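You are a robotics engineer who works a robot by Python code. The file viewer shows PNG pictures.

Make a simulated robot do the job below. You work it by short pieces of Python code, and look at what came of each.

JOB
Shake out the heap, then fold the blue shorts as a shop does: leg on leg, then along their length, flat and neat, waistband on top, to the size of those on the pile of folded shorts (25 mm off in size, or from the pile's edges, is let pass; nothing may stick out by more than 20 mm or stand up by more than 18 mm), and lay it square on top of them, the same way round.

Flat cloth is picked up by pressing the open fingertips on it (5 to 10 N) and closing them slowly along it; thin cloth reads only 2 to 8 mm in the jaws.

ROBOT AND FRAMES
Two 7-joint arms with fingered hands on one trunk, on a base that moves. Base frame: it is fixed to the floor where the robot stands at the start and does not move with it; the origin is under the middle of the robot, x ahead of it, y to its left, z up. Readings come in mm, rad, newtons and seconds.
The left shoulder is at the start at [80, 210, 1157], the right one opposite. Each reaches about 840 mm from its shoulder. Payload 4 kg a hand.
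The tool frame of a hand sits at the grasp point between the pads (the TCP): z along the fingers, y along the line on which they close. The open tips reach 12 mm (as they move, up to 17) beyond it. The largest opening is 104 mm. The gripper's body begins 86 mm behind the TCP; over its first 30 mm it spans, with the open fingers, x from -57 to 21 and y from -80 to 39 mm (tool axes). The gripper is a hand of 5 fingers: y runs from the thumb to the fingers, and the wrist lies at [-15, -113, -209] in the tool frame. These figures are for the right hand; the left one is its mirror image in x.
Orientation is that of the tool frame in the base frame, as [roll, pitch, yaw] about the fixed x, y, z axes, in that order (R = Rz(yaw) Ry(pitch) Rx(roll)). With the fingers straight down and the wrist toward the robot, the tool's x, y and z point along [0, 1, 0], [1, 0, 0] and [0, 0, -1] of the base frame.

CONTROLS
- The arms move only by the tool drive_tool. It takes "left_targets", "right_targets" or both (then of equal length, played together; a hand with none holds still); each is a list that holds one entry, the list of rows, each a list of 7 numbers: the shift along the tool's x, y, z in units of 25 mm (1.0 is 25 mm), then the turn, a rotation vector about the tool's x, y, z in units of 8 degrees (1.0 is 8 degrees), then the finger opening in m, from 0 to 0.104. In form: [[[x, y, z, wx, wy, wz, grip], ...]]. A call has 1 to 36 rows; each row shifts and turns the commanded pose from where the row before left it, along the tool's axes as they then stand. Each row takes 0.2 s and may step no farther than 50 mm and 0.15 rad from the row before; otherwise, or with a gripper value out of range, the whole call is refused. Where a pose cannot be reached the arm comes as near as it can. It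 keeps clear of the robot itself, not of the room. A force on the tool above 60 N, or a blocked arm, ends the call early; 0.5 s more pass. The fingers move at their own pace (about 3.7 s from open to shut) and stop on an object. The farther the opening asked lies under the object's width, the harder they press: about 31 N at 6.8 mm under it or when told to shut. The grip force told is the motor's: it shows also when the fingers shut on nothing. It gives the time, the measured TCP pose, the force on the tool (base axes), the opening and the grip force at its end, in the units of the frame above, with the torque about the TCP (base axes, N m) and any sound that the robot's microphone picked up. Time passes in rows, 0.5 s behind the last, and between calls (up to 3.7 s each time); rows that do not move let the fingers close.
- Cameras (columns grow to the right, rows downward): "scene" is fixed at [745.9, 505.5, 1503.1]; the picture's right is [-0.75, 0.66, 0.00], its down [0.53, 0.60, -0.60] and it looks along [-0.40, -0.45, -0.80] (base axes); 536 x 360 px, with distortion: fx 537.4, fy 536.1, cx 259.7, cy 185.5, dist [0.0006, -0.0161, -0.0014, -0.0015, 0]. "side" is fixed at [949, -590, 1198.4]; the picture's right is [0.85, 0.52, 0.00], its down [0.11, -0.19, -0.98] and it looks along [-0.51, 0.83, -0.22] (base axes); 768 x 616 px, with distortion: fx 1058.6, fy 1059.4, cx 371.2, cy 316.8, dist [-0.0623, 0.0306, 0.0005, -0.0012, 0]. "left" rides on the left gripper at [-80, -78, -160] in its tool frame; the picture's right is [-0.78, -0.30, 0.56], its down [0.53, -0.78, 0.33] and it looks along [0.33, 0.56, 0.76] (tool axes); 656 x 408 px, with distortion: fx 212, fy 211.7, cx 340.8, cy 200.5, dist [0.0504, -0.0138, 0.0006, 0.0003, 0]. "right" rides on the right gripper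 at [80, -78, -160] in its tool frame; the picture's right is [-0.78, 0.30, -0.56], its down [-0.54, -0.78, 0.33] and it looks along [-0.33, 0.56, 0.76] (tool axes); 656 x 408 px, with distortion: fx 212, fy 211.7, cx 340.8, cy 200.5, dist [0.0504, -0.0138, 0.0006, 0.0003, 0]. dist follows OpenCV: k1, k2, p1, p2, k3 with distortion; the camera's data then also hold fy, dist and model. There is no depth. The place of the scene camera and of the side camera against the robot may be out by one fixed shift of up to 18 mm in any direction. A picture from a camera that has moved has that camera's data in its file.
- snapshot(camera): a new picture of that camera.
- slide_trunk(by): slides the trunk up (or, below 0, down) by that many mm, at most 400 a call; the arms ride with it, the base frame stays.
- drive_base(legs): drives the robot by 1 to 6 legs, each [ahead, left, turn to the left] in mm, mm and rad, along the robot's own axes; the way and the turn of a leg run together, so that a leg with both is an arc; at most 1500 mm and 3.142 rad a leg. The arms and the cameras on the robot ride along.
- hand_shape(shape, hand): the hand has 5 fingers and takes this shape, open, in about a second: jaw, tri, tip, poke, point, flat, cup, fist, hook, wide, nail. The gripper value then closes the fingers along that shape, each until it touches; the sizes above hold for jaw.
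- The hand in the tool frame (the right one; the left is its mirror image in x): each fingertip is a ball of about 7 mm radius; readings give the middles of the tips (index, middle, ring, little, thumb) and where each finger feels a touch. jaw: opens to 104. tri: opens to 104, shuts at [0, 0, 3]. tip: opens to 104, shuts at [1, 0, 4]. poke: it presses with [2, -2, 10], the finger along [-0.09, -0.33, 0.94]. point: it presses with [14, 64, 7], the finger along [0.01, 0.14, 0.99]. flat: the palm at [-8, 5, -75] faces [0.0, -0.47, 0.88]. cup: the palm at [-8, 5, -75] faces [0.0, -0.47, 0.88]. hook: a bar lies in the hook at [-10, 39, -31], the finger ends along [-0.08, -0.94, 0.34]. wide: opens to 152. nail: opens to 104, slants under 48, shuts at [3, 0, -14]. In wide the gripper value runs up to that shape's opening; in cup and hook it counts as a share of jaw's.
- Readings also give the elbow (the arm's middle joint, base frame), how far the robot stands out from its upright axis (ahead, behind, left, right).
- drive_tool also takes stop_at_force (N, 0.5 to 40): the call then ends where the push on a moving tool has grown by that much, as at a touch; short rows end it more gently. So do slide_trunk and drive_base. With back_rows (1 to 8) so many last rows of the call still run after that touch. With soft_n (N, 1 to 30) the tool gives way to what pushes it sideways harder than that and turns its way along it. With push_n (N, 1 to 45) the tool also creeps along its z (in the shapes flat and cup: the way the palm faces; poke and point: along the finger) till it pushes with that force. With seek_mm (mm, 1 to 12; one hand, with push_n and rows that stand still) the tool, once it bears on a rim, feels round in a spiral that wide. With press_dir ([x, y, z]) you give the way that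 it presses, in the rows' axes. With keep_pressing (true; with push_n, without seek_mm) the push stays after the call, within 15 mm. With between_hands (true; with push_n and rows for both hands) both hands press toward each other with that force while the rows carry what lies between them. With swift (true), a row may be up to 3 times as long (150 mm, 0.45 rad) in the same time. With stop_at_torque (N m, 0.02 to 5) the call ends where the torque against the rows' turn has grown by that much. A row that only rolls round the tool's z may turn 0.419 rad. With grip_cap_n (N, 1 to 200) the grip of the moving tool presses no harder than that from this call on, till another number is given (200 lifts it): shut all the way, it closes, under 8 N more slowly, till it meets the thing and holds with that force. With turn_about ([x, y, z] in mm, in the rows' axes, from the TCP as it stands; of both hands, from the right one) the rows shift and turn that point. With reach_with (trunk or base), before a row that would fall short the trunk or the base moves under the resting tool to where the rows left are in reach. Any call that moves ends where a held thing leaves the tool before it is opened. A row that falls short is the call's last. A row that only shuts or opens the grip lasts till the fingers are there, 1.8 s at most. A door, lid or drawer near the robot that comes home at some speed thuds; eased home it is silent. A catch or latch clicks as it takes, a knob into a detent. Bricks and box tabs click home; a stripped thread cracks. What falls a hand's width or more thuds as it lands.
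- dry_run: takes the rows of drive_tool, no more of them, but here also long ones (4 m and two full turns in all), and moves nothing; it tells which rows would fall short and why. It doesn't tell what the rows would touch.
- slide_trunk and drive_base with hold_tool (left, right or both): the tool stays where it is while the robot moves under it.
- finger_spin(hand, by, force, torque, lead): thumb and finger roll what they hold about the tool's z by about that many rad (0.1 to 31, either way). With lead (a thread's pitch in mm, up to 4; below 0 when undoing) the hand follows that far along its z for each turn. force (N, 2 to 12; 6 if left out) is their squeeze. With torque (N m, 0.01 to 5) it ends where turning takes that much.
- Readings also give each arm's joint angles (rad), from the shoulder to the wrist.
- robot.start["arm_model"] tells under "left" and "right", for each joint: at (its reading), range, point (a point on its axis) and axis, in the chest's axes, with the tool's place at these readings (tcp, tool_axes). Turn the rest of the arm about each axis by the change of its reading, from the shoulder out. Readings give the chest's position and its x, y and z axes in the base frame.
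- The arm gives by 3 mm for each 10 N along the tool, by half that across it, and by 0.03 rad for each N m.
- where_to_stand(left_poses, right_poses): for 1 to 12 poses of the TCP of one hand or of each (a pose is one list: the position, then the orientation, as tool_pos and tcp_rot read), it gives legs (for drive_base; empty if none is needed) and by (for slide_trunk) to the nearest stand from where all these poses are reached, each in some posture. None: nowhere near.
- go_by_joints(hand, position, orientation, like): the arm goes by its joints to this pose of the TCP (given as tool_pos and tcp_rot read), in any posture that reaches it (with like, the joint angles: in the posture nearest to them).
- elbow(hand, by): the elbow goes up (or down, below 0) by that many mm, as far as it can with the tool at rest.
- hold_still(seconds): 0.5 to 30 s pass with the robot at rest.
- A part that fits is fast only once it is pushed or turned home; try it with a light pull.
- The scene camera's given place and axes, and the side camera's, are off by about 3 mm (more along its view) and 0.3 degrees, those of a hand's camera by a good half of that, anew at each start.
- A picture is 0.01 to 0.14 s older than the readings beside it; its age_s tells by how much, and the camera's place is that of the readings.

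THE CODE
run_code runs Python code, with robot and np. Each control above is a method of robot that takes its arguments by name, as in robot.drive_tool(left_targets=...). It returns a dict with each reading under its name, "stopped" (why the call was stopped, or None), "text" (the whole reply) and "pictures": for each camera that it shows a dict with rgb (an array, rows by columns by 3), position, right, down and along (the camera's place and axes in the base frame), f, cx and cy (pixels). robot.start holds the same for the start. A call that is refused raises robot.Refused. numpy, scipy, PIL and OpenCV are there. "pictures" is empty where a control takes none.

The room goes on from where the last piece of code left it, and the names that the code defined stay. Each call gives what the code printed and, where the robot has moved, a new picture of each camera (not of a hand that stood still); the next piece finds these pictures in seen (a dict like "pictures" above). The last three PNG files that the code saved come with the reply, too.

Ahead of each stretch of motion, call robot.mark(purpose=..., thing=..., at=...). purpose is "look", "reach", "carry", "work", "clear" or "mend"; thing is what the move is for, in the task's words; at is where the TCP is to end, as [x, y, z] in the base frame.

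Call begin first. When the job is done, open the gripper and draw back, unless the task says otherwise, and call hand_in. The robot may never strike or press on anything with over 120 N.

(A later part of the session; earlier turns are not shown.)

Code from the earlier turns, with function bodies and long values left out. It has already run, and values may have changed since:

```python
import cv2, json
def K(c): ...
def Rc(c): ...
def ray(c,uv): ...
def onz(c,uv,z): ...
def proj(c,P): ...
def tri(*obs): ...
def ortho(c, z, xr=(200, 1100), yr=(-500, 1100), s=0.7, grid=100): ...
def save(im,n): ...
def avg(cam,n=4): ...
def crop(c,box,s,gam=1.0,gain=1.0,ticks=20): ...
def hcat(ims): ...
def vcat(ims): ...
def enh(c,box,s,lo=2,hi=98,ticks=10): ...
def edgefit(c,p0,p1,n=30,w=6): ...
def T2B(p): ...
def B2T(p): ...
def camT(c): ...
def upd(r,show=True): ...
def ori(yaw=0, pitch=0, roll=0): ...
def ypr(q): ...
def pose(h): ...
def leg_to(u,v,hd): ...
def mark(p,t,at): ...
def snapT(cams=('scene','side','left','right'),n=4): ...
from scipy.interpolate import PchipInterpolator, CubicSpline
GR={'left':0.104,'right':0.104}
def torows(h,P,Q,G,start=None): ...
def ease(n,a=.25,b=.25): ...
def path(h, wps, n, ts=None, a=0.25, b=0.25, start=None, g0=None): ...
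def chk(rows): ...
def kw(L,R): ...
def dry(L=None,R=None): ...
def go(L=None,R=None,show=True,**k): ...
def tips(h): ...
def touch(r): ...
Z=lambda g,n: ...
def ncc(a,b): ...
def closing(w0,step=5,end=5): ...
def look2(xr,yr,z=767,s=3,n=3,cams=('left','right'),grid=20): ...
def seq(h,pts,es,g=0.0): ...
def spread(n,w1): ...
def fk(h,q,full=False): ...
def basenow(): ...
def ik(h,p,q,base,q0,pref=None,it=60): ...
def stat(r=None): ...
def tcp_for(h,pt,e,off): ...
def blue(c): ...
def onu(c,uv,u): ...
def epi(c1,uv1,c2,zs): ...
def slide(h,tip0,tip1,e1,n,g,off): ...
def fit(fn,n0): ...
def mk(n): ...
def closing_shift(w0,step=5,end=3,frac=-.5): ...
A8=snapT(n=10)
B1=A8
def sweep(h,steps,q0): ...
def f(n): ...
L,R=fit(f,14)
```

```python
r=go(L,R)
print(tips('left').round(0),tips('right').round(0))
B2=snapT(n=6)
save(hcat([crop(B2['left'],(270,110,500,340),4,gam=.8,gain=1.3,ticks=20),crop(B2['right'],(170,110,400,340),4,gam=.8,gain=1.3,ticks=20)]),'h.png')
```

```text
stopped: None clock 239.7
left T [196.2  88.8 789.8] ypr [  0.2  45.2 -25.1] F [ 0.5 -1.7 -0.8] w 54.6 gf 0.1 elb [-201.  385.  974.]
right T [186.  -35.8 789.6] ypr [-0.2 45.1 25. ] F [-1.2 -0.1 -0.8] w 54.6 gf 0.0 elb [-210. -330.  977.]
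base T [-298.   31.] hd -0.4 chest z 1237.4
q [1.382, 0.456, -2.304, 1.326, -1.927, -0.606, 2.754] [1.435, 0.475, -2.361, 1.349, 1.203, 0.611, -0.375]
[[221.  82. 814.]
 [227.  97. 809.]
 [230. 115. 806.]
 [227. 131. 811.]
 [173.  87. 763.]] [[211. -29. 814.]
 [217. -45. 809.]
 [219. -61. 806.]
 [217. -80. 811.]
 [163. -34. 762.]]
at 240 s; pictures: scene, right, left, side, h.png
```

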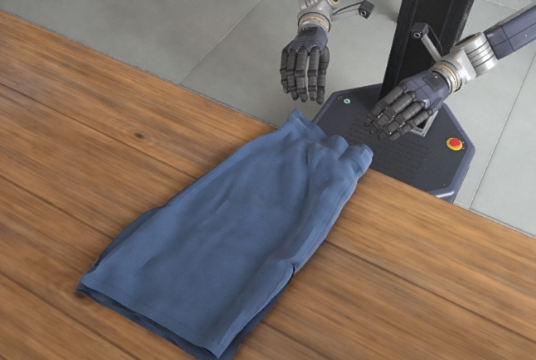

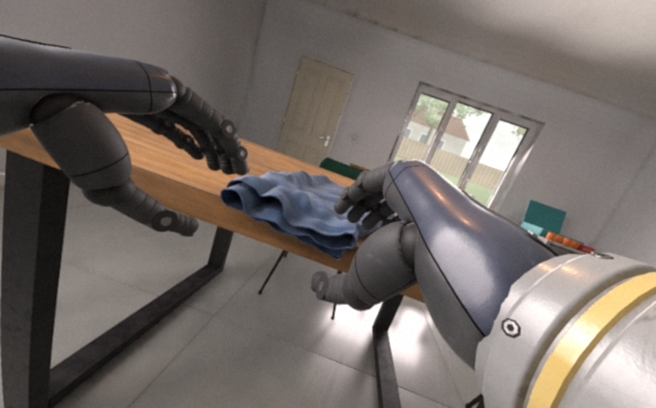

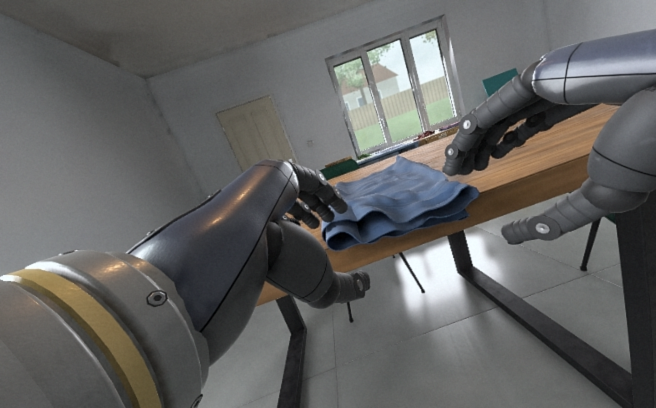

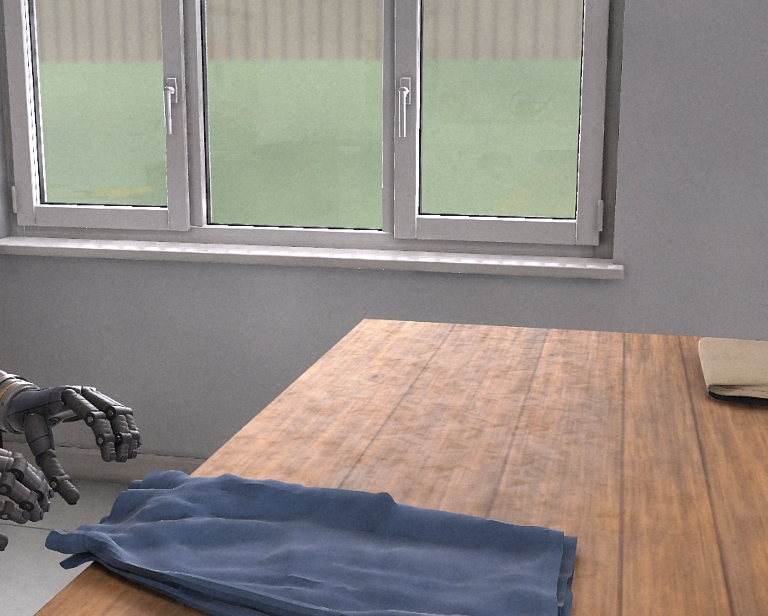

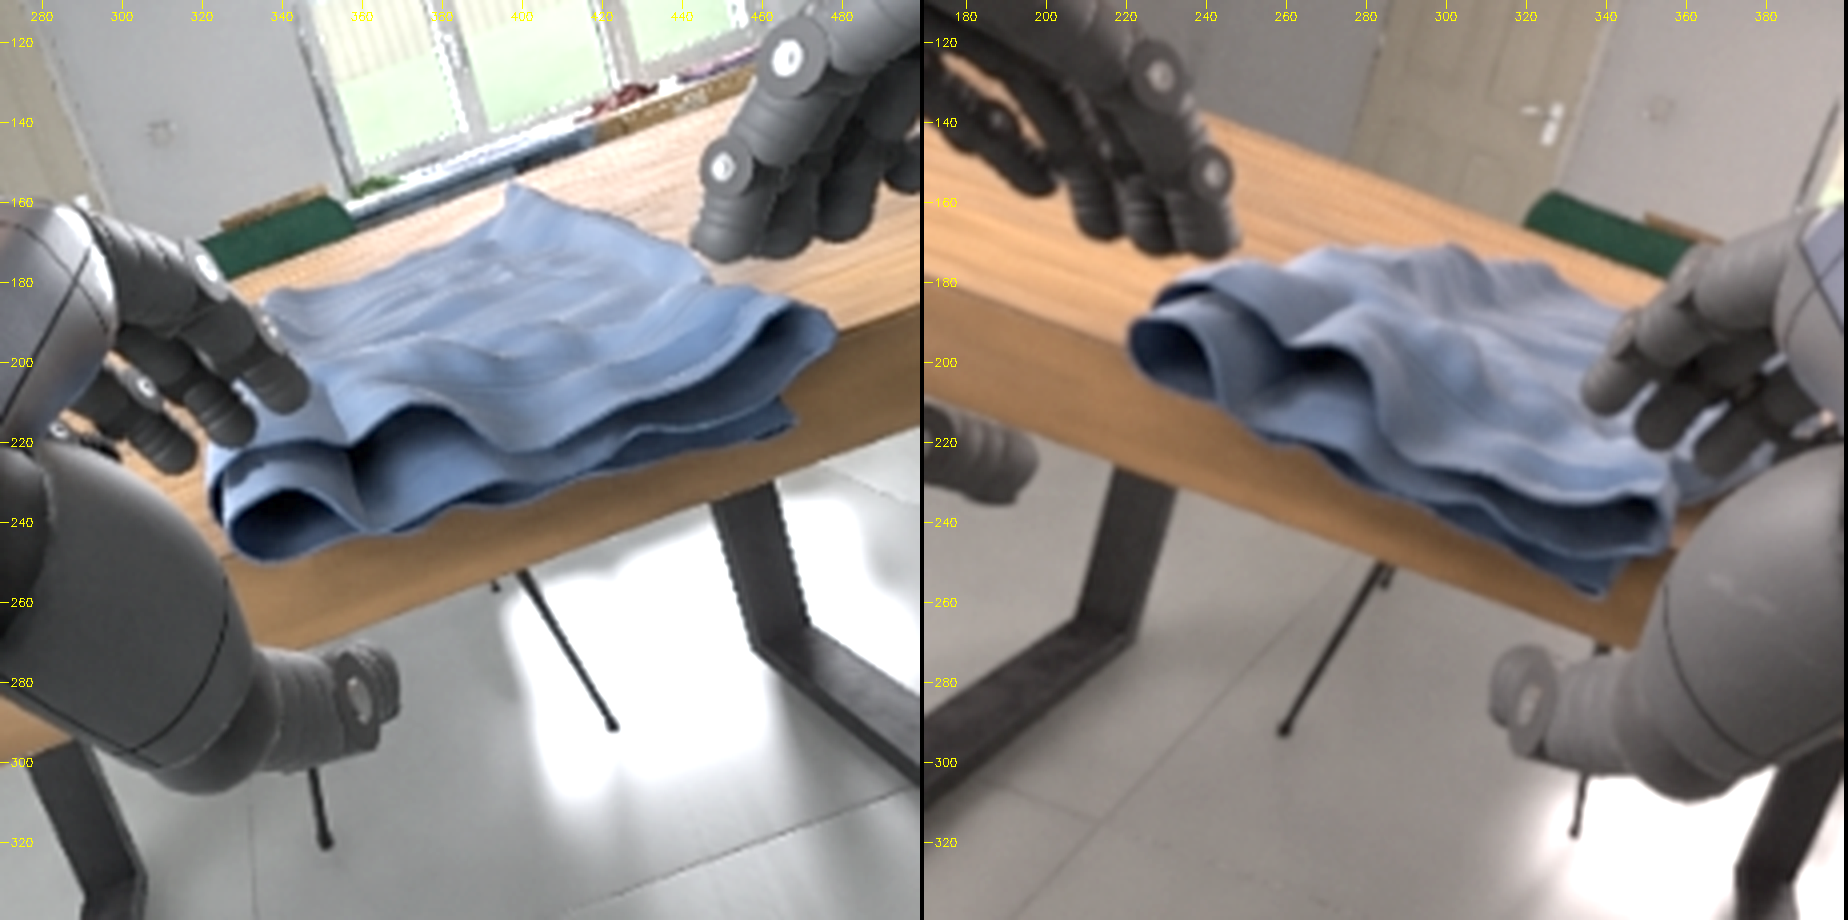

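```python
Lc,Rc_=B2['left'],B2['right']
for nm,a,b_ in [('loop top',(341,232),(234,189)),('loop left',(327,243),(221,194)),('notch',(356,221),(259,197)),('low notch',(361,242),(246,212)),('Bcorner',(469,215),(340,258)),('Tcorner',(478,194),(356,246)),('hump',(377,210),(275,197)),('outer top',(338,220),(241,181))]:
    print(nm,tri((Lc,a),(Rc_,b_)))
def orthou(c,u,vr,zr,s=5,grid=10):
    H=int((zr[1]-zr[0])*s);W=int((vr[1]-vr[0])*s)
    Zz=zr[1]-(np.arange(H)+.5)/s;V=vr[1]-(np.arange(W)+.5)/s
    ZZ,VV=np.meshgrid(Zz,V,indexing='ij')
    uv=proj(c,np.stack([np.full(ZZ.size,float(u)),VV.ravel(),ZZ.ravel()],1)).reshape(H,W,2).astype(np.float32)
    im=cv2.remap(np.ascontiguousarray(c['rgb']),uv[...,0],uv[...,1],cv2.INTER_CUBIC)
    im=np.clip(255*(im/255*1.3)**.8,0,255).astype(np.uint8);ov=im.copy()
    for z in range(int(np.ceil(zr[0]/grid)*grid),zr[1],grid):
        r_=int((zr[1]-z)*s);cv2.line(ov,(0,r_),(W,r_),(255,255,255),1)
    for y in range(int(np.ceil(vr[0]/grid/2)*grid*2),vr[1],grid*2):
        r_=int((vr[1]-y)*s);cv2.line(ov,(r_,0),(r_,H),(255,255,255),1)
    im=cv2.addWeighted(im,.75,ov,.25,0)
    for z in range(int(np.ceil(zr[0]/grid)*grid),zr[1],grid):cv2.putText(im,str(z),(2,int((zr[1]-z)*s)-2),0,.4,(255,255,0),1)
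    for y in range(int(np.ceil(vr[0]/grid/2)*grid*2),vr[1],grid*2):cv2.putText(im,str(y),(int((vr[1]-y)*s)+2,12),0,.4,(255,255,0),1)
    return im
save(vcat([orthou(c_,238,(-90,150),(730,820),6) for c_ in (Lc,Rc_)]),'o.png')
print(onz(Lc,(490,190),762),onz(Rc_,(190,187),762),onz(Lc,(315,255),762))
```

```text
loop top (array([231.7,  90.6, 786. ]), [0.1, 0.1])
loop left (array([244.7, 110.4, 772.7]), [2.0, 2.0])
notch (array([254.3,  70.1, 782.2]), [2.1, 2.1])
low notch (array([238.5,  73.6, 763.5]), [0.9, 0.9])
Bcorner (array([231.8, -47.8, 753. ]), [0.9, 0.9])
Tcorner (array([226.9, -59.2, 774.8]), [0.6, 0.6])
hump (array([236.2,  45.6, 793.1]), [0.7, 0.7])
outer top (array([240.1,  89.3, 796.3]), [0.9, 0.9])
[259.35510044 -96.01342443 762.        ] [254.12848358 155.18106003 762.        ] [255.32330818 130.01031282 762.        ]
at 240 s; pictures: o.png
```

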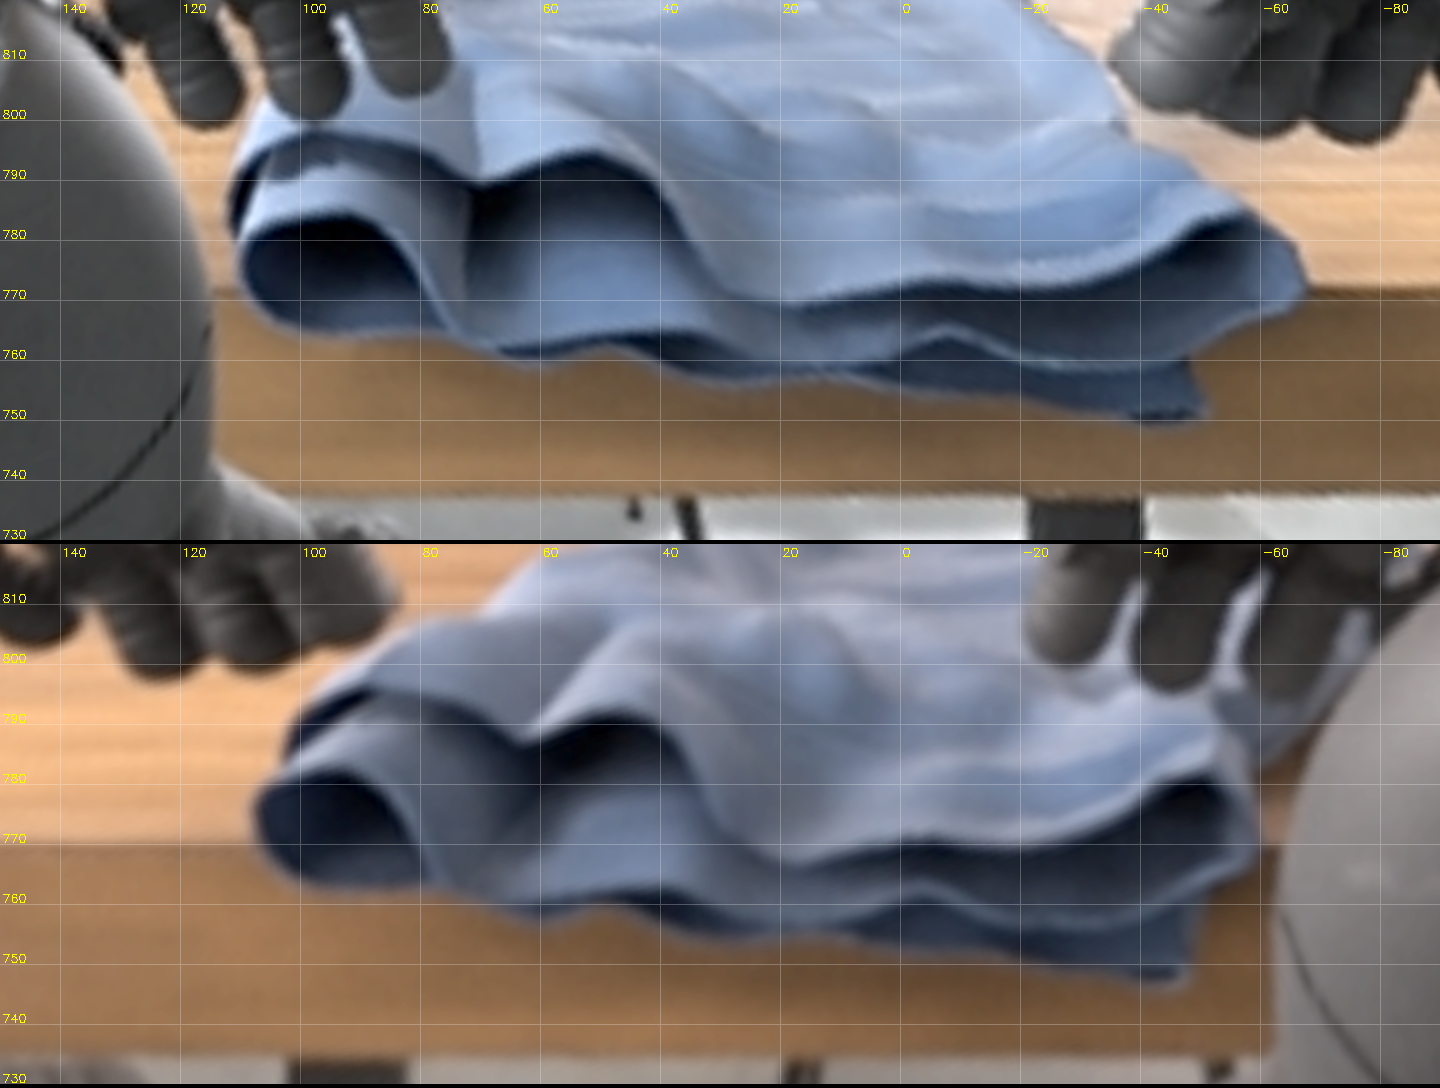

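```python
def thumb_rows(h,keys,e,v):
    # keys: (row, thumb u, thumb z, opening mm); thumb-tip path -> rows
    q=ori(*e);p0,q0=pose(h);w0=GR[h]*1000
    off=lambda w:q.apply([0,-(8+w/2),2.8])
    t0=p0+off(w0)
    K=np.array([[0,t0[0],t0[2],w0]]+[list(k) for k in keys],float);n=int(K[-1,0]);t=np.arange(1,n+1)
    UZ=PchipInterpolator(K[:,0],K[:,1:3])(t);W=np.interp(t,K[:,0],K[:,3]);V=np.interp(t,[0,K[1,0]],[t0[1],v])
    P=[np.array([uz[0],vv,uz[1]])-off(w) for uz,w,vv in zip(UZ,W,V)]
    return torows(h,P,[q]*n,W/1000)
L=thumb_rows('left',[(6,236,746,70),(9,251,752,70),(14,252,778,50),(17,268,779,38),(24,268,777,0),(27,268,777,0)],(0,45,-25),88)
R=thumb_rows('right',[(6,226,735,70),(9,249,744,70),(14,251,778,50),(17,257,779,38),(24,257,777,0),(27,257,777,0)],(0,45,25),-30)
dry(L,R)
mark('reach','waistband of the blue shorts',(272,88,785))
r=go(L,R)
print(tips('left').round(0),tips('right').round(0))
B3=snapT(n=6)
save(hcat([crop(B3['left'],(280,150,500,320),4.2,gam=.8,gain=1.3,ticks=20),crop(B3['right'],(180,150,400,320),4.2,gam=.8,gain=1.3,ticks=20)]),'h.png')
save(crop(B3['scene'],(250,70,430,220),5,gam=.8,gain=1.2),'s.png')
```

```text
steps [(np.float64(15.2), np.float64(0.004)), (np.float64(15.3), np.float64(0.003))]
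every row is in reach
left fingertips at the last pose, as now bent (base frame): [[258.0, 170.0, 809.0], [258.0, 187.0, 804.0], [255.0, 204.0, 801.0], [247.0, 220.0, 806.0], [209.0, 161.0, 757.0]]
right fingertips at the last pose, as now bent (base frame): [[280.0, 67.0, 808.0], [290.0, 54.0, 803.0], [298.0, 38.0, 801.0], [303.0, 20.0, 806.0], [235.0, 46.0, 757.0]]
stopped: None clock 245.5
left T [272.7  89.  784.5] ypr [  0.   45.1 -25.1] F [ 2.5 -1.7  0.3] w 4.3 gf 31.3 elb [-147.  360.  970.]
right T [262.  -31.  784.5] ypr [-0.1 45.  25.1] F [-1.6  0.3  1. ] w 5.5 gf 31.1 elb [-160. -300.  968.]
base T [-298.   31.] hd -0.4 chest z 1237.6
q [0.923, 0.452, -1.813, 1.098, -2.005, -0.525, 2.915] [0.991, 0.435, -1.859, 1.129, 1.105, 0.515, -0.227]
[[281.  80. 792.]
 [284.  98. 786.]
 [285. 114. 779.]
 [283. 132. 785.]
 [271.  89. 782.]] [[272. -24. 792.]
 [275. -40. 786.]
 [274. -56. 780.]
 [273. -74. 785.]
 [260. -31. 782.]]
at 245 s; pictures: scene, right, left, side, h.png, s.png
```

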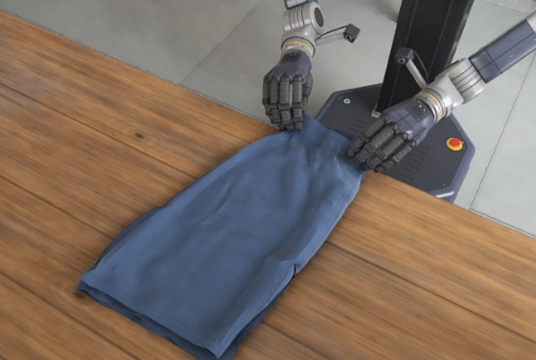

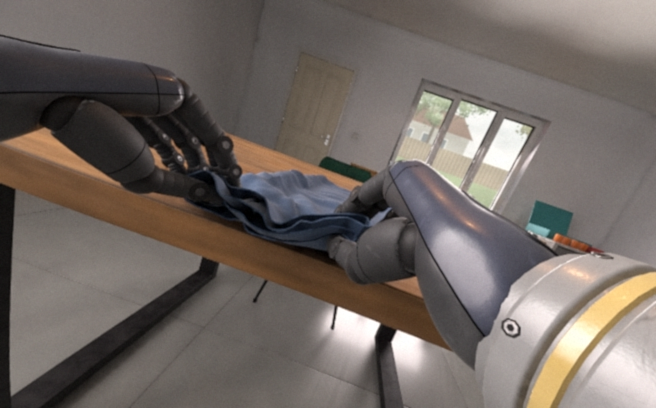

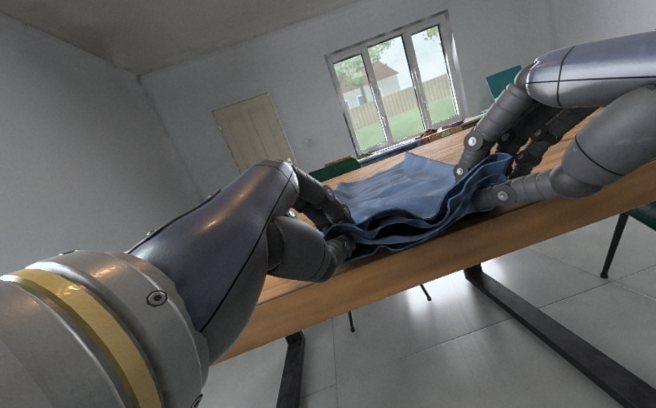

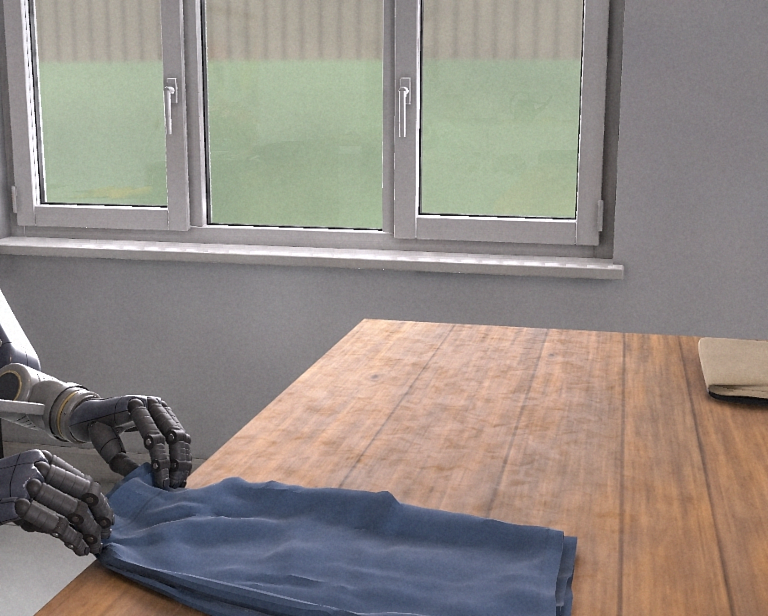

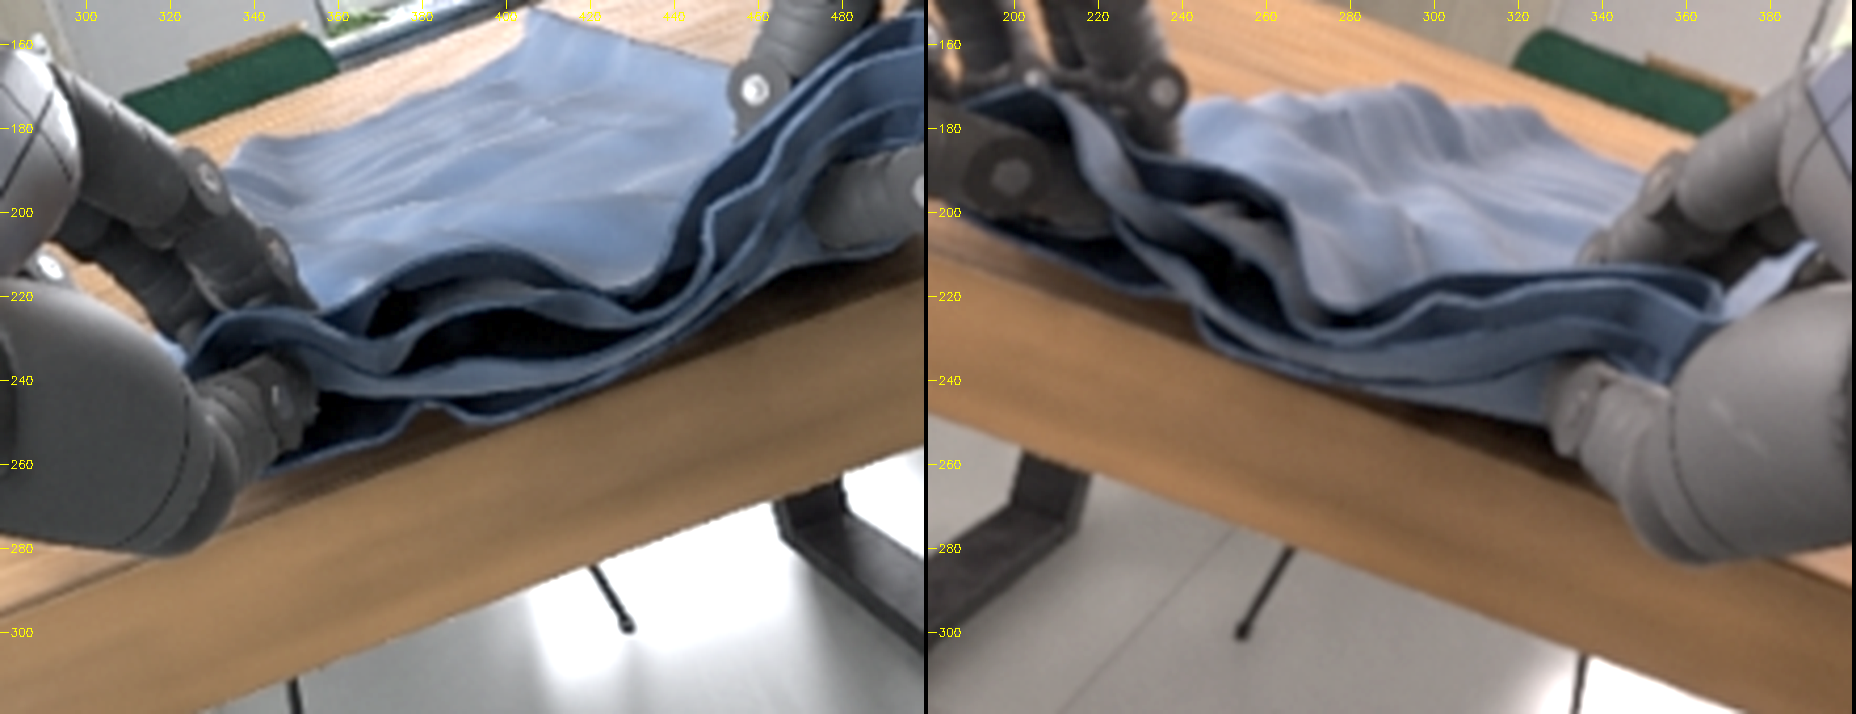

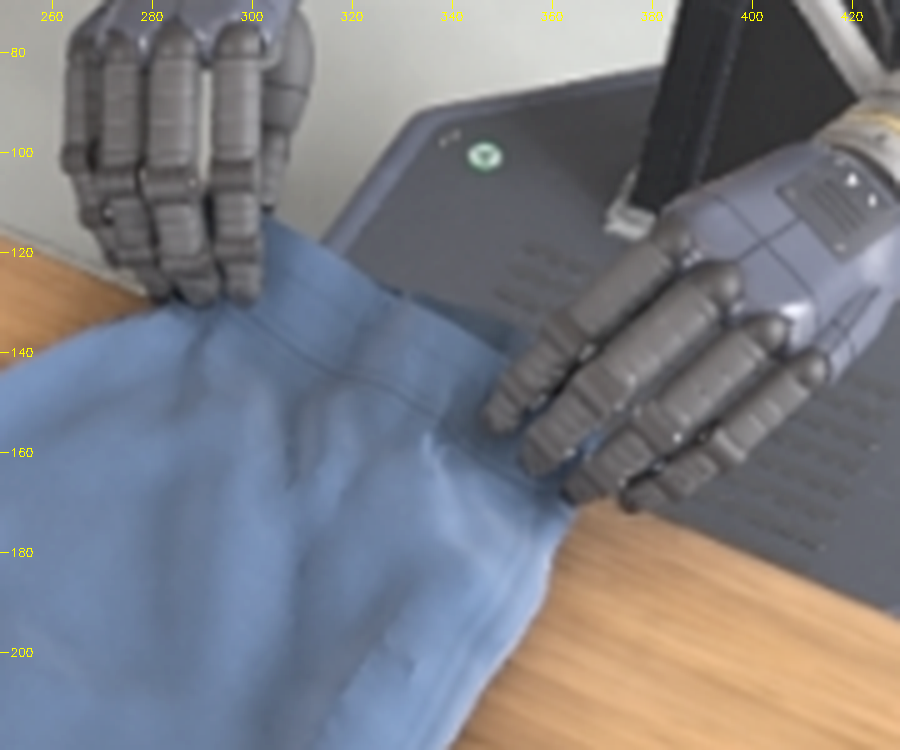

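```python
def f(n):
    L=path('left',[((215,89,840),(0,40,-25),0),((115,89,965),(0,18,-25),0)],n,ts=[.33,1])
    R=path('right',[((204,-32,840),(0,40,25),0),((106,-32,968),(0,18,25),0)],n,ts=[.33,1])
    return L,R
L,R=fit(f,14);dry(L,R)
mark('work','fold blue shorts along their length',(115,89,965))
r=go(L,R)
B4=snapT(n=6)
save(crop(B4['scene'],(120,0,480,300),3.5,gam=.8,gain=1.2),'s.png')
save(hcat([ortho(B4[k],772,xr=(200,560),yr=(-220,180),s=1.6,grid=50) for k in ['scene','right','left']]),'o.png')
```

```text
steps [(np.float64(23.0), np.float64(0.062)), (np.float64(23.0), np.float64(0.063))]
right hand would fall short: row 13 (row 13: joint 5 at its end (1 is at the shoulder); short by 7.0 mm and 0.035 rad; another posture of the arm reaches the last pose; with reach_with the robot looks for a place from which the rows are in reach)
left fingertips at the last pose, as now bent (base frame): [[95.0, 115.0, 969.0], [90.0, 132.0, 961.0], [82.0, 147.0, 955.0], [77.0, 164.0, 961.0], [79.0, 119.0, 965.0]]
right fingertips at the last pose, as now bent (base frame): [[119.0, 13.0, 970.0], [125.0, -2.0, 964.0], [127.0, -18.0, 959.0], [133.0, -35.0, 964.0], [108.0, 2.0, 966.0]]
stopped: None clock 249.0
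left T [116.6  88.3 963. ] ypr [  0.   18.2 -24.8] F [ 2.1 -0.8 -2.4] w 3.5 gf 31.1 elb [-157.  465. 1044.]
right T [111.9 -32.5 959.8] ypr [ 0.5 20.  24.9] F [-1.1  0.7 -1.6] w 3.1 gf 31.2 elb [ -17. -404. 1223.]
base T [-298.   31.] hd -0.4 chest z 1235.8
!! right hand out of reach, approached as far as the arm can: row 13 (row 13: joint 5 at its end (1 is at the shoulder); short by 7.0 mm and 0.035 rad)
q [1.251, 0.845, -2.087, 2.271, -0.079, -0.99, 1.433] [0.789, 1.482, -2.323, 2.272, 2.873, 1.101, -0.784]
at 249 s; pictures: scene, right, left, side, s.png, o.png
```

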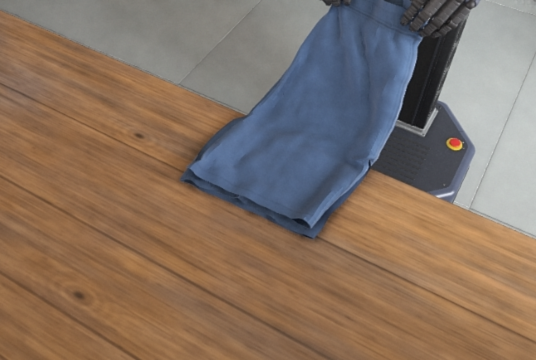

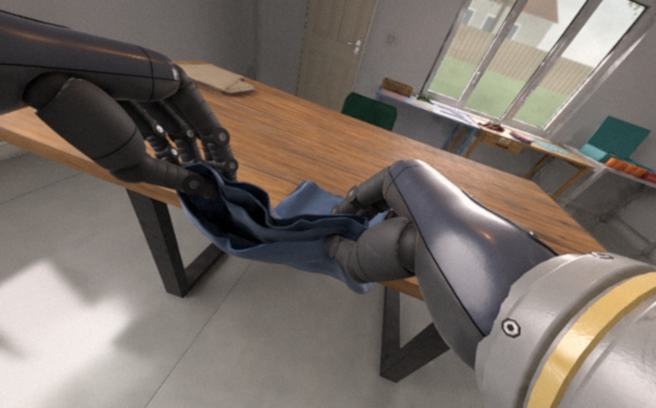

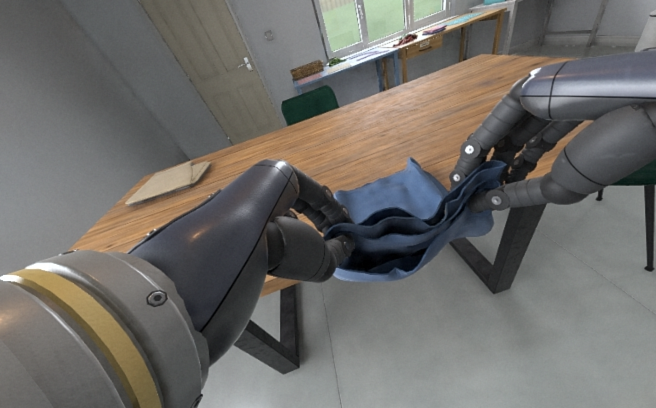

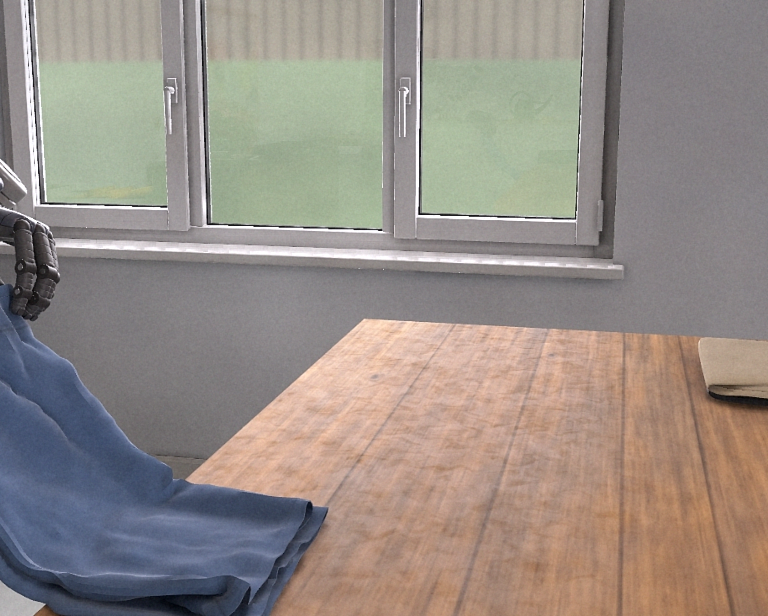

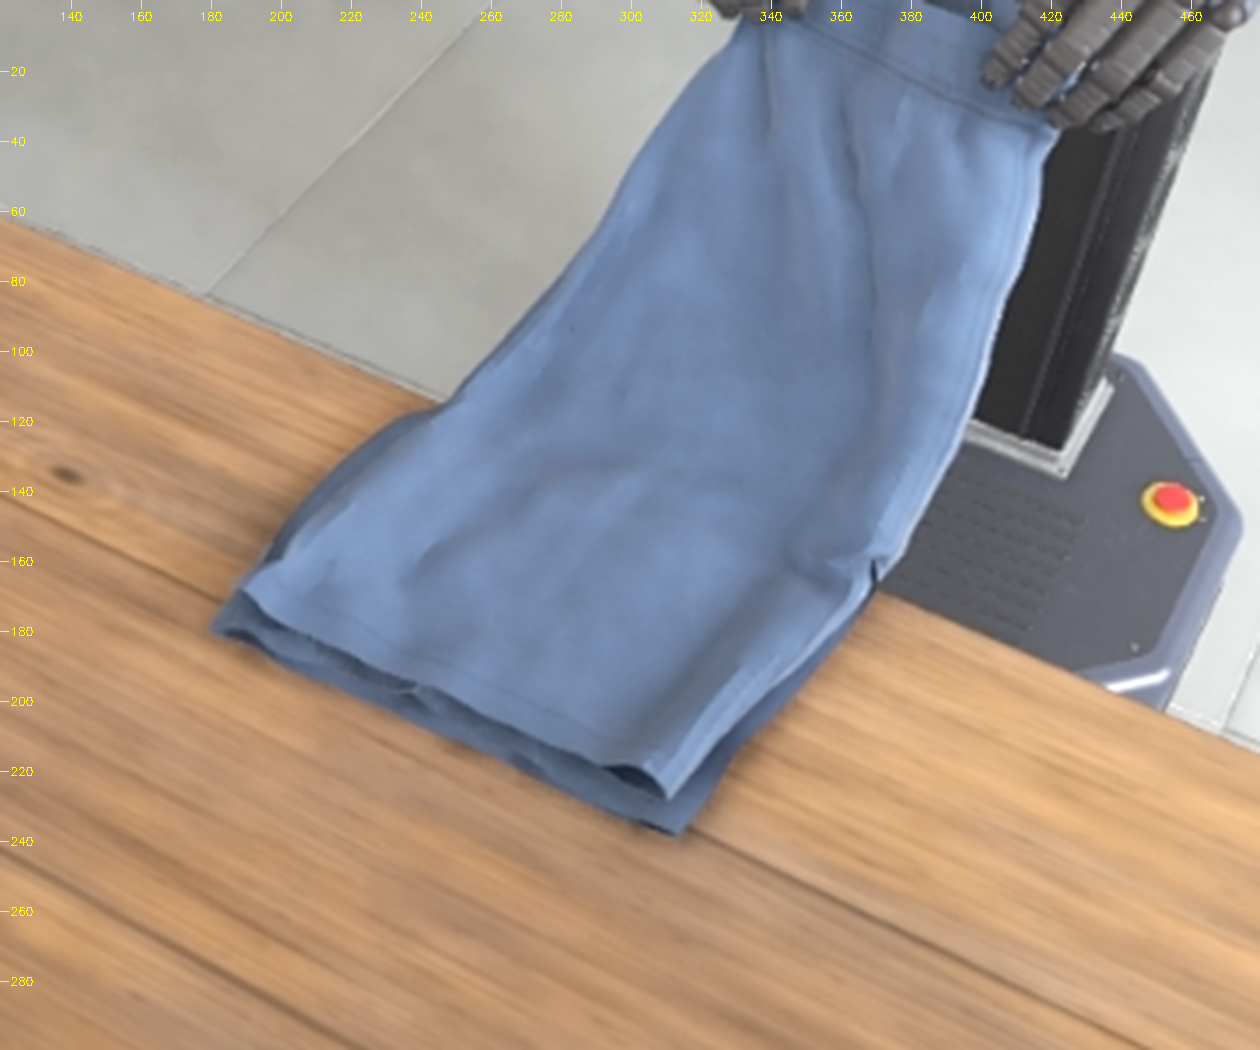

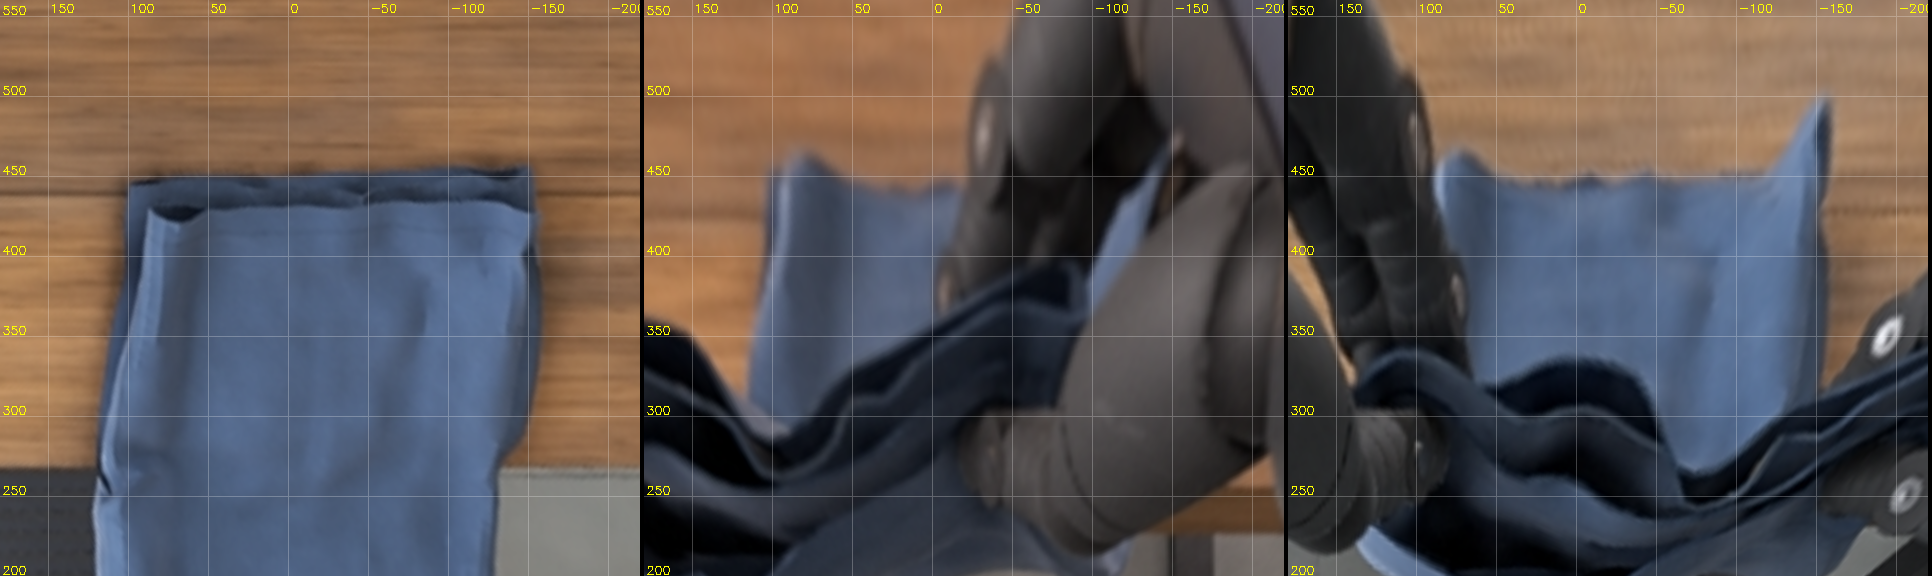

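```python
mark('work','fold blue shorts along their length',(84,89,963))
r=upd(robot.drive_base(legs=[leg_to(-331,33,-0.4)]))
B5=snapT(n=4)
save(ortho(B5['scene'],766,xr=(200,560),yr=(-220,180),s=2,grid=20),'o.png')
def testp(name,wps,tail,n=24):
    R=path('right',wps,n,a=.15,b=.15)
    P,e=wps[-1][0],wps[-1][1]
    R2=path('right',tail,12,start=(np.array(P,float),ori(*e)),a=.01,b=.01)
    t=robot.dry_run(right_targets=[R+R2])['text'].split('\n')[0]
    print(name,chk(R),t[:330])
tail=[((380,-30,915),(0,-10,25),0),((250,-30,830),(0,-25,25),0)]
for pit,rol,uu,zz in [(20,25,400,900),(20,35,400,900),(30,35,410,890),(35,35,430,870),(25,40,400,900),(15,40,380,920),(10,35,380,920)]:
    testp((pit,rol,uu,zz),[((240,-30,1000),(0,pit+5,rol),0),((uu,-30,zz),(0,pit,rol),0)],tail)
```

```text
stopped: None clock 250.7
left T [ 83.2  91.1 962.9] ypr [  0.   18.3 -24.8] F [ 2.7 -1.8 -2.5] w 3.1 gf 30.8 elb [-190.  467. 1044.]
right T [ 78.7 -30.3 959.7] ypr [ 0.2 20.2 25.1] F [-1.2  0.6 -0.5] w 2.7 gf 31.3 elb [ -50. -402. 1220.]
base T [-328.   31.] hd -0.3 chest z 1235.8
q [1.253, 0.845, -2.087, 2.269, -0.08, -0.988, 1.433] [0.794, 1.473, -2.325, 2.269, 2.866, 1.105, -0.784]
(20, 25, 400, 900) (np.float64(19.6), np.float64(0.013)) right hand would fall short: row 2, 3, 4, 5, 6, 10 (row 2: joint 5 at its end (1 is at the shoulder); short by 8.0 mm and 0.0 rad; another posture of the arm reaches the last pose; with reach_with the robot looks for a place from which the rows are in reach)
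(20, 35, 400, 900) (np.float64(19.6), np.float64(0.028)) every row is in reach
(30, 35, 410, 890) (np.float64(20.5), np.float64(0.047)) every row is in reach
(35, 35, 430, 870) (np.float64(22.4), np.float64(0.061)) right hand would fall short: row 29, 30, 31, 33 (row 29: joint 3, 7 at its end (1 is at the shoulder); short by 4.0 mm and 0.052 rad; another posture of the arm reaches the last pose; with reach_with the robot looks for a place from which the rows are in reach)
(25, 40, 400, 900) (np.float64(19.6), np.float64(0.045)) every row is in reach
(15, 40, 380, 920) (np.float64(17.7), np.float64(0.035)) every row is in reach
(10, 35, 380, 920) (np.float64(17.7), np.float64(0.025)) right hand would fall short: row 2, 3, 6, 7, 8, 9, 10, 11, 12, 13, 14, 15, 26, 27, 32 (row 2: joint 5 at its end (1 is at the shoulder); short by 8.0 mm and 0.017 rad; another posture of the arm reaches the last pose; with reach_with the robot looks for a place from which the rows are in reach)
at 254 s; pictures: scene, right, left, side, o.png
```

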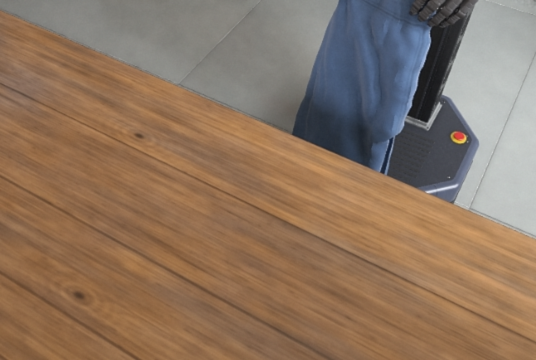

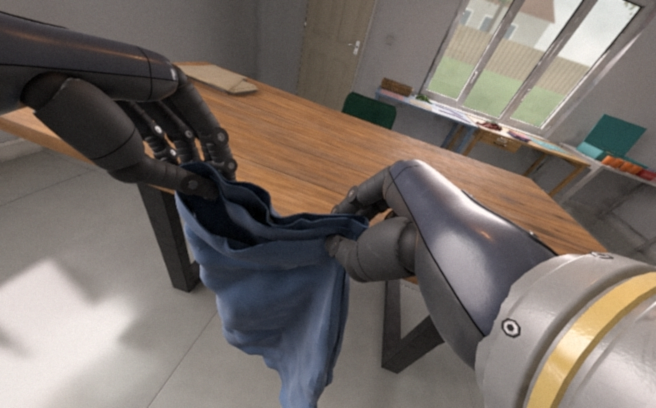

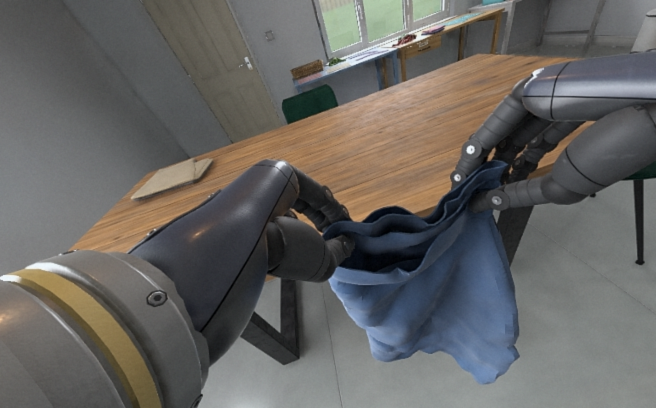

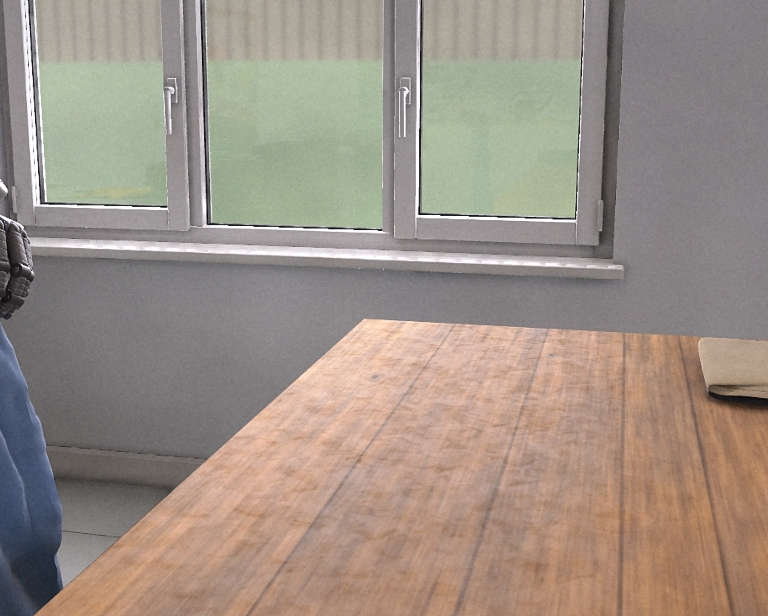

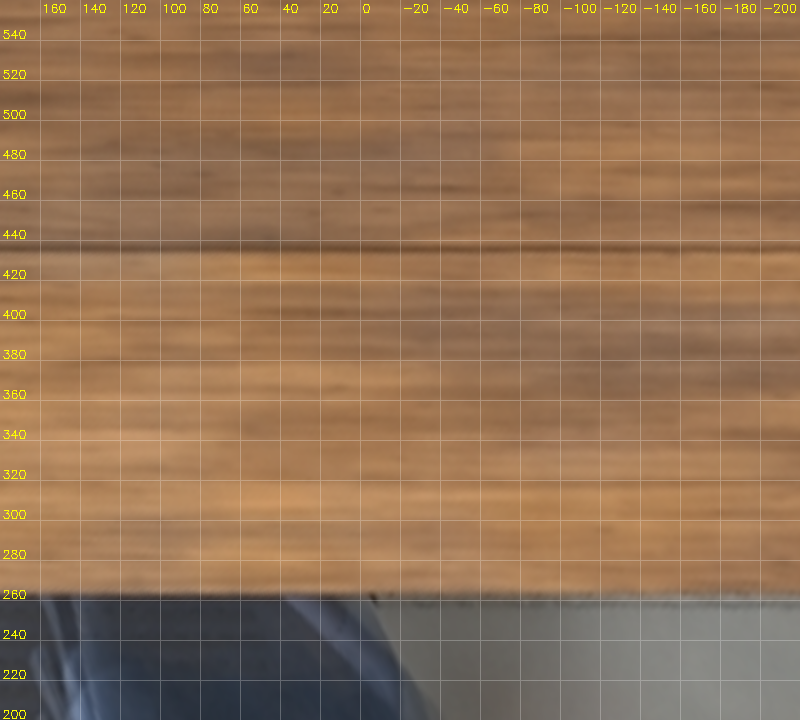

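```python
B6=snapT(n=8)
save(hcat([crop(B6['left'],(300,140,560,408),3.5,gam=.75,gain=1.4,ticks=20),crop(B6['right'],(150,140,410,408),3.5,gam=.75,gain=1.4,ticks=20)]),'h.png')
save(hcat([crop(B6['scene'],(270,0,470,200),4.5,gam=.7,gain=1.4),crop(B6['side'],(0,166,150,616),2,gam=.7,gain=1.3,ticks=50)]),'s.png')
```

```text
at 259 s; pictures: h.png, s.png
```

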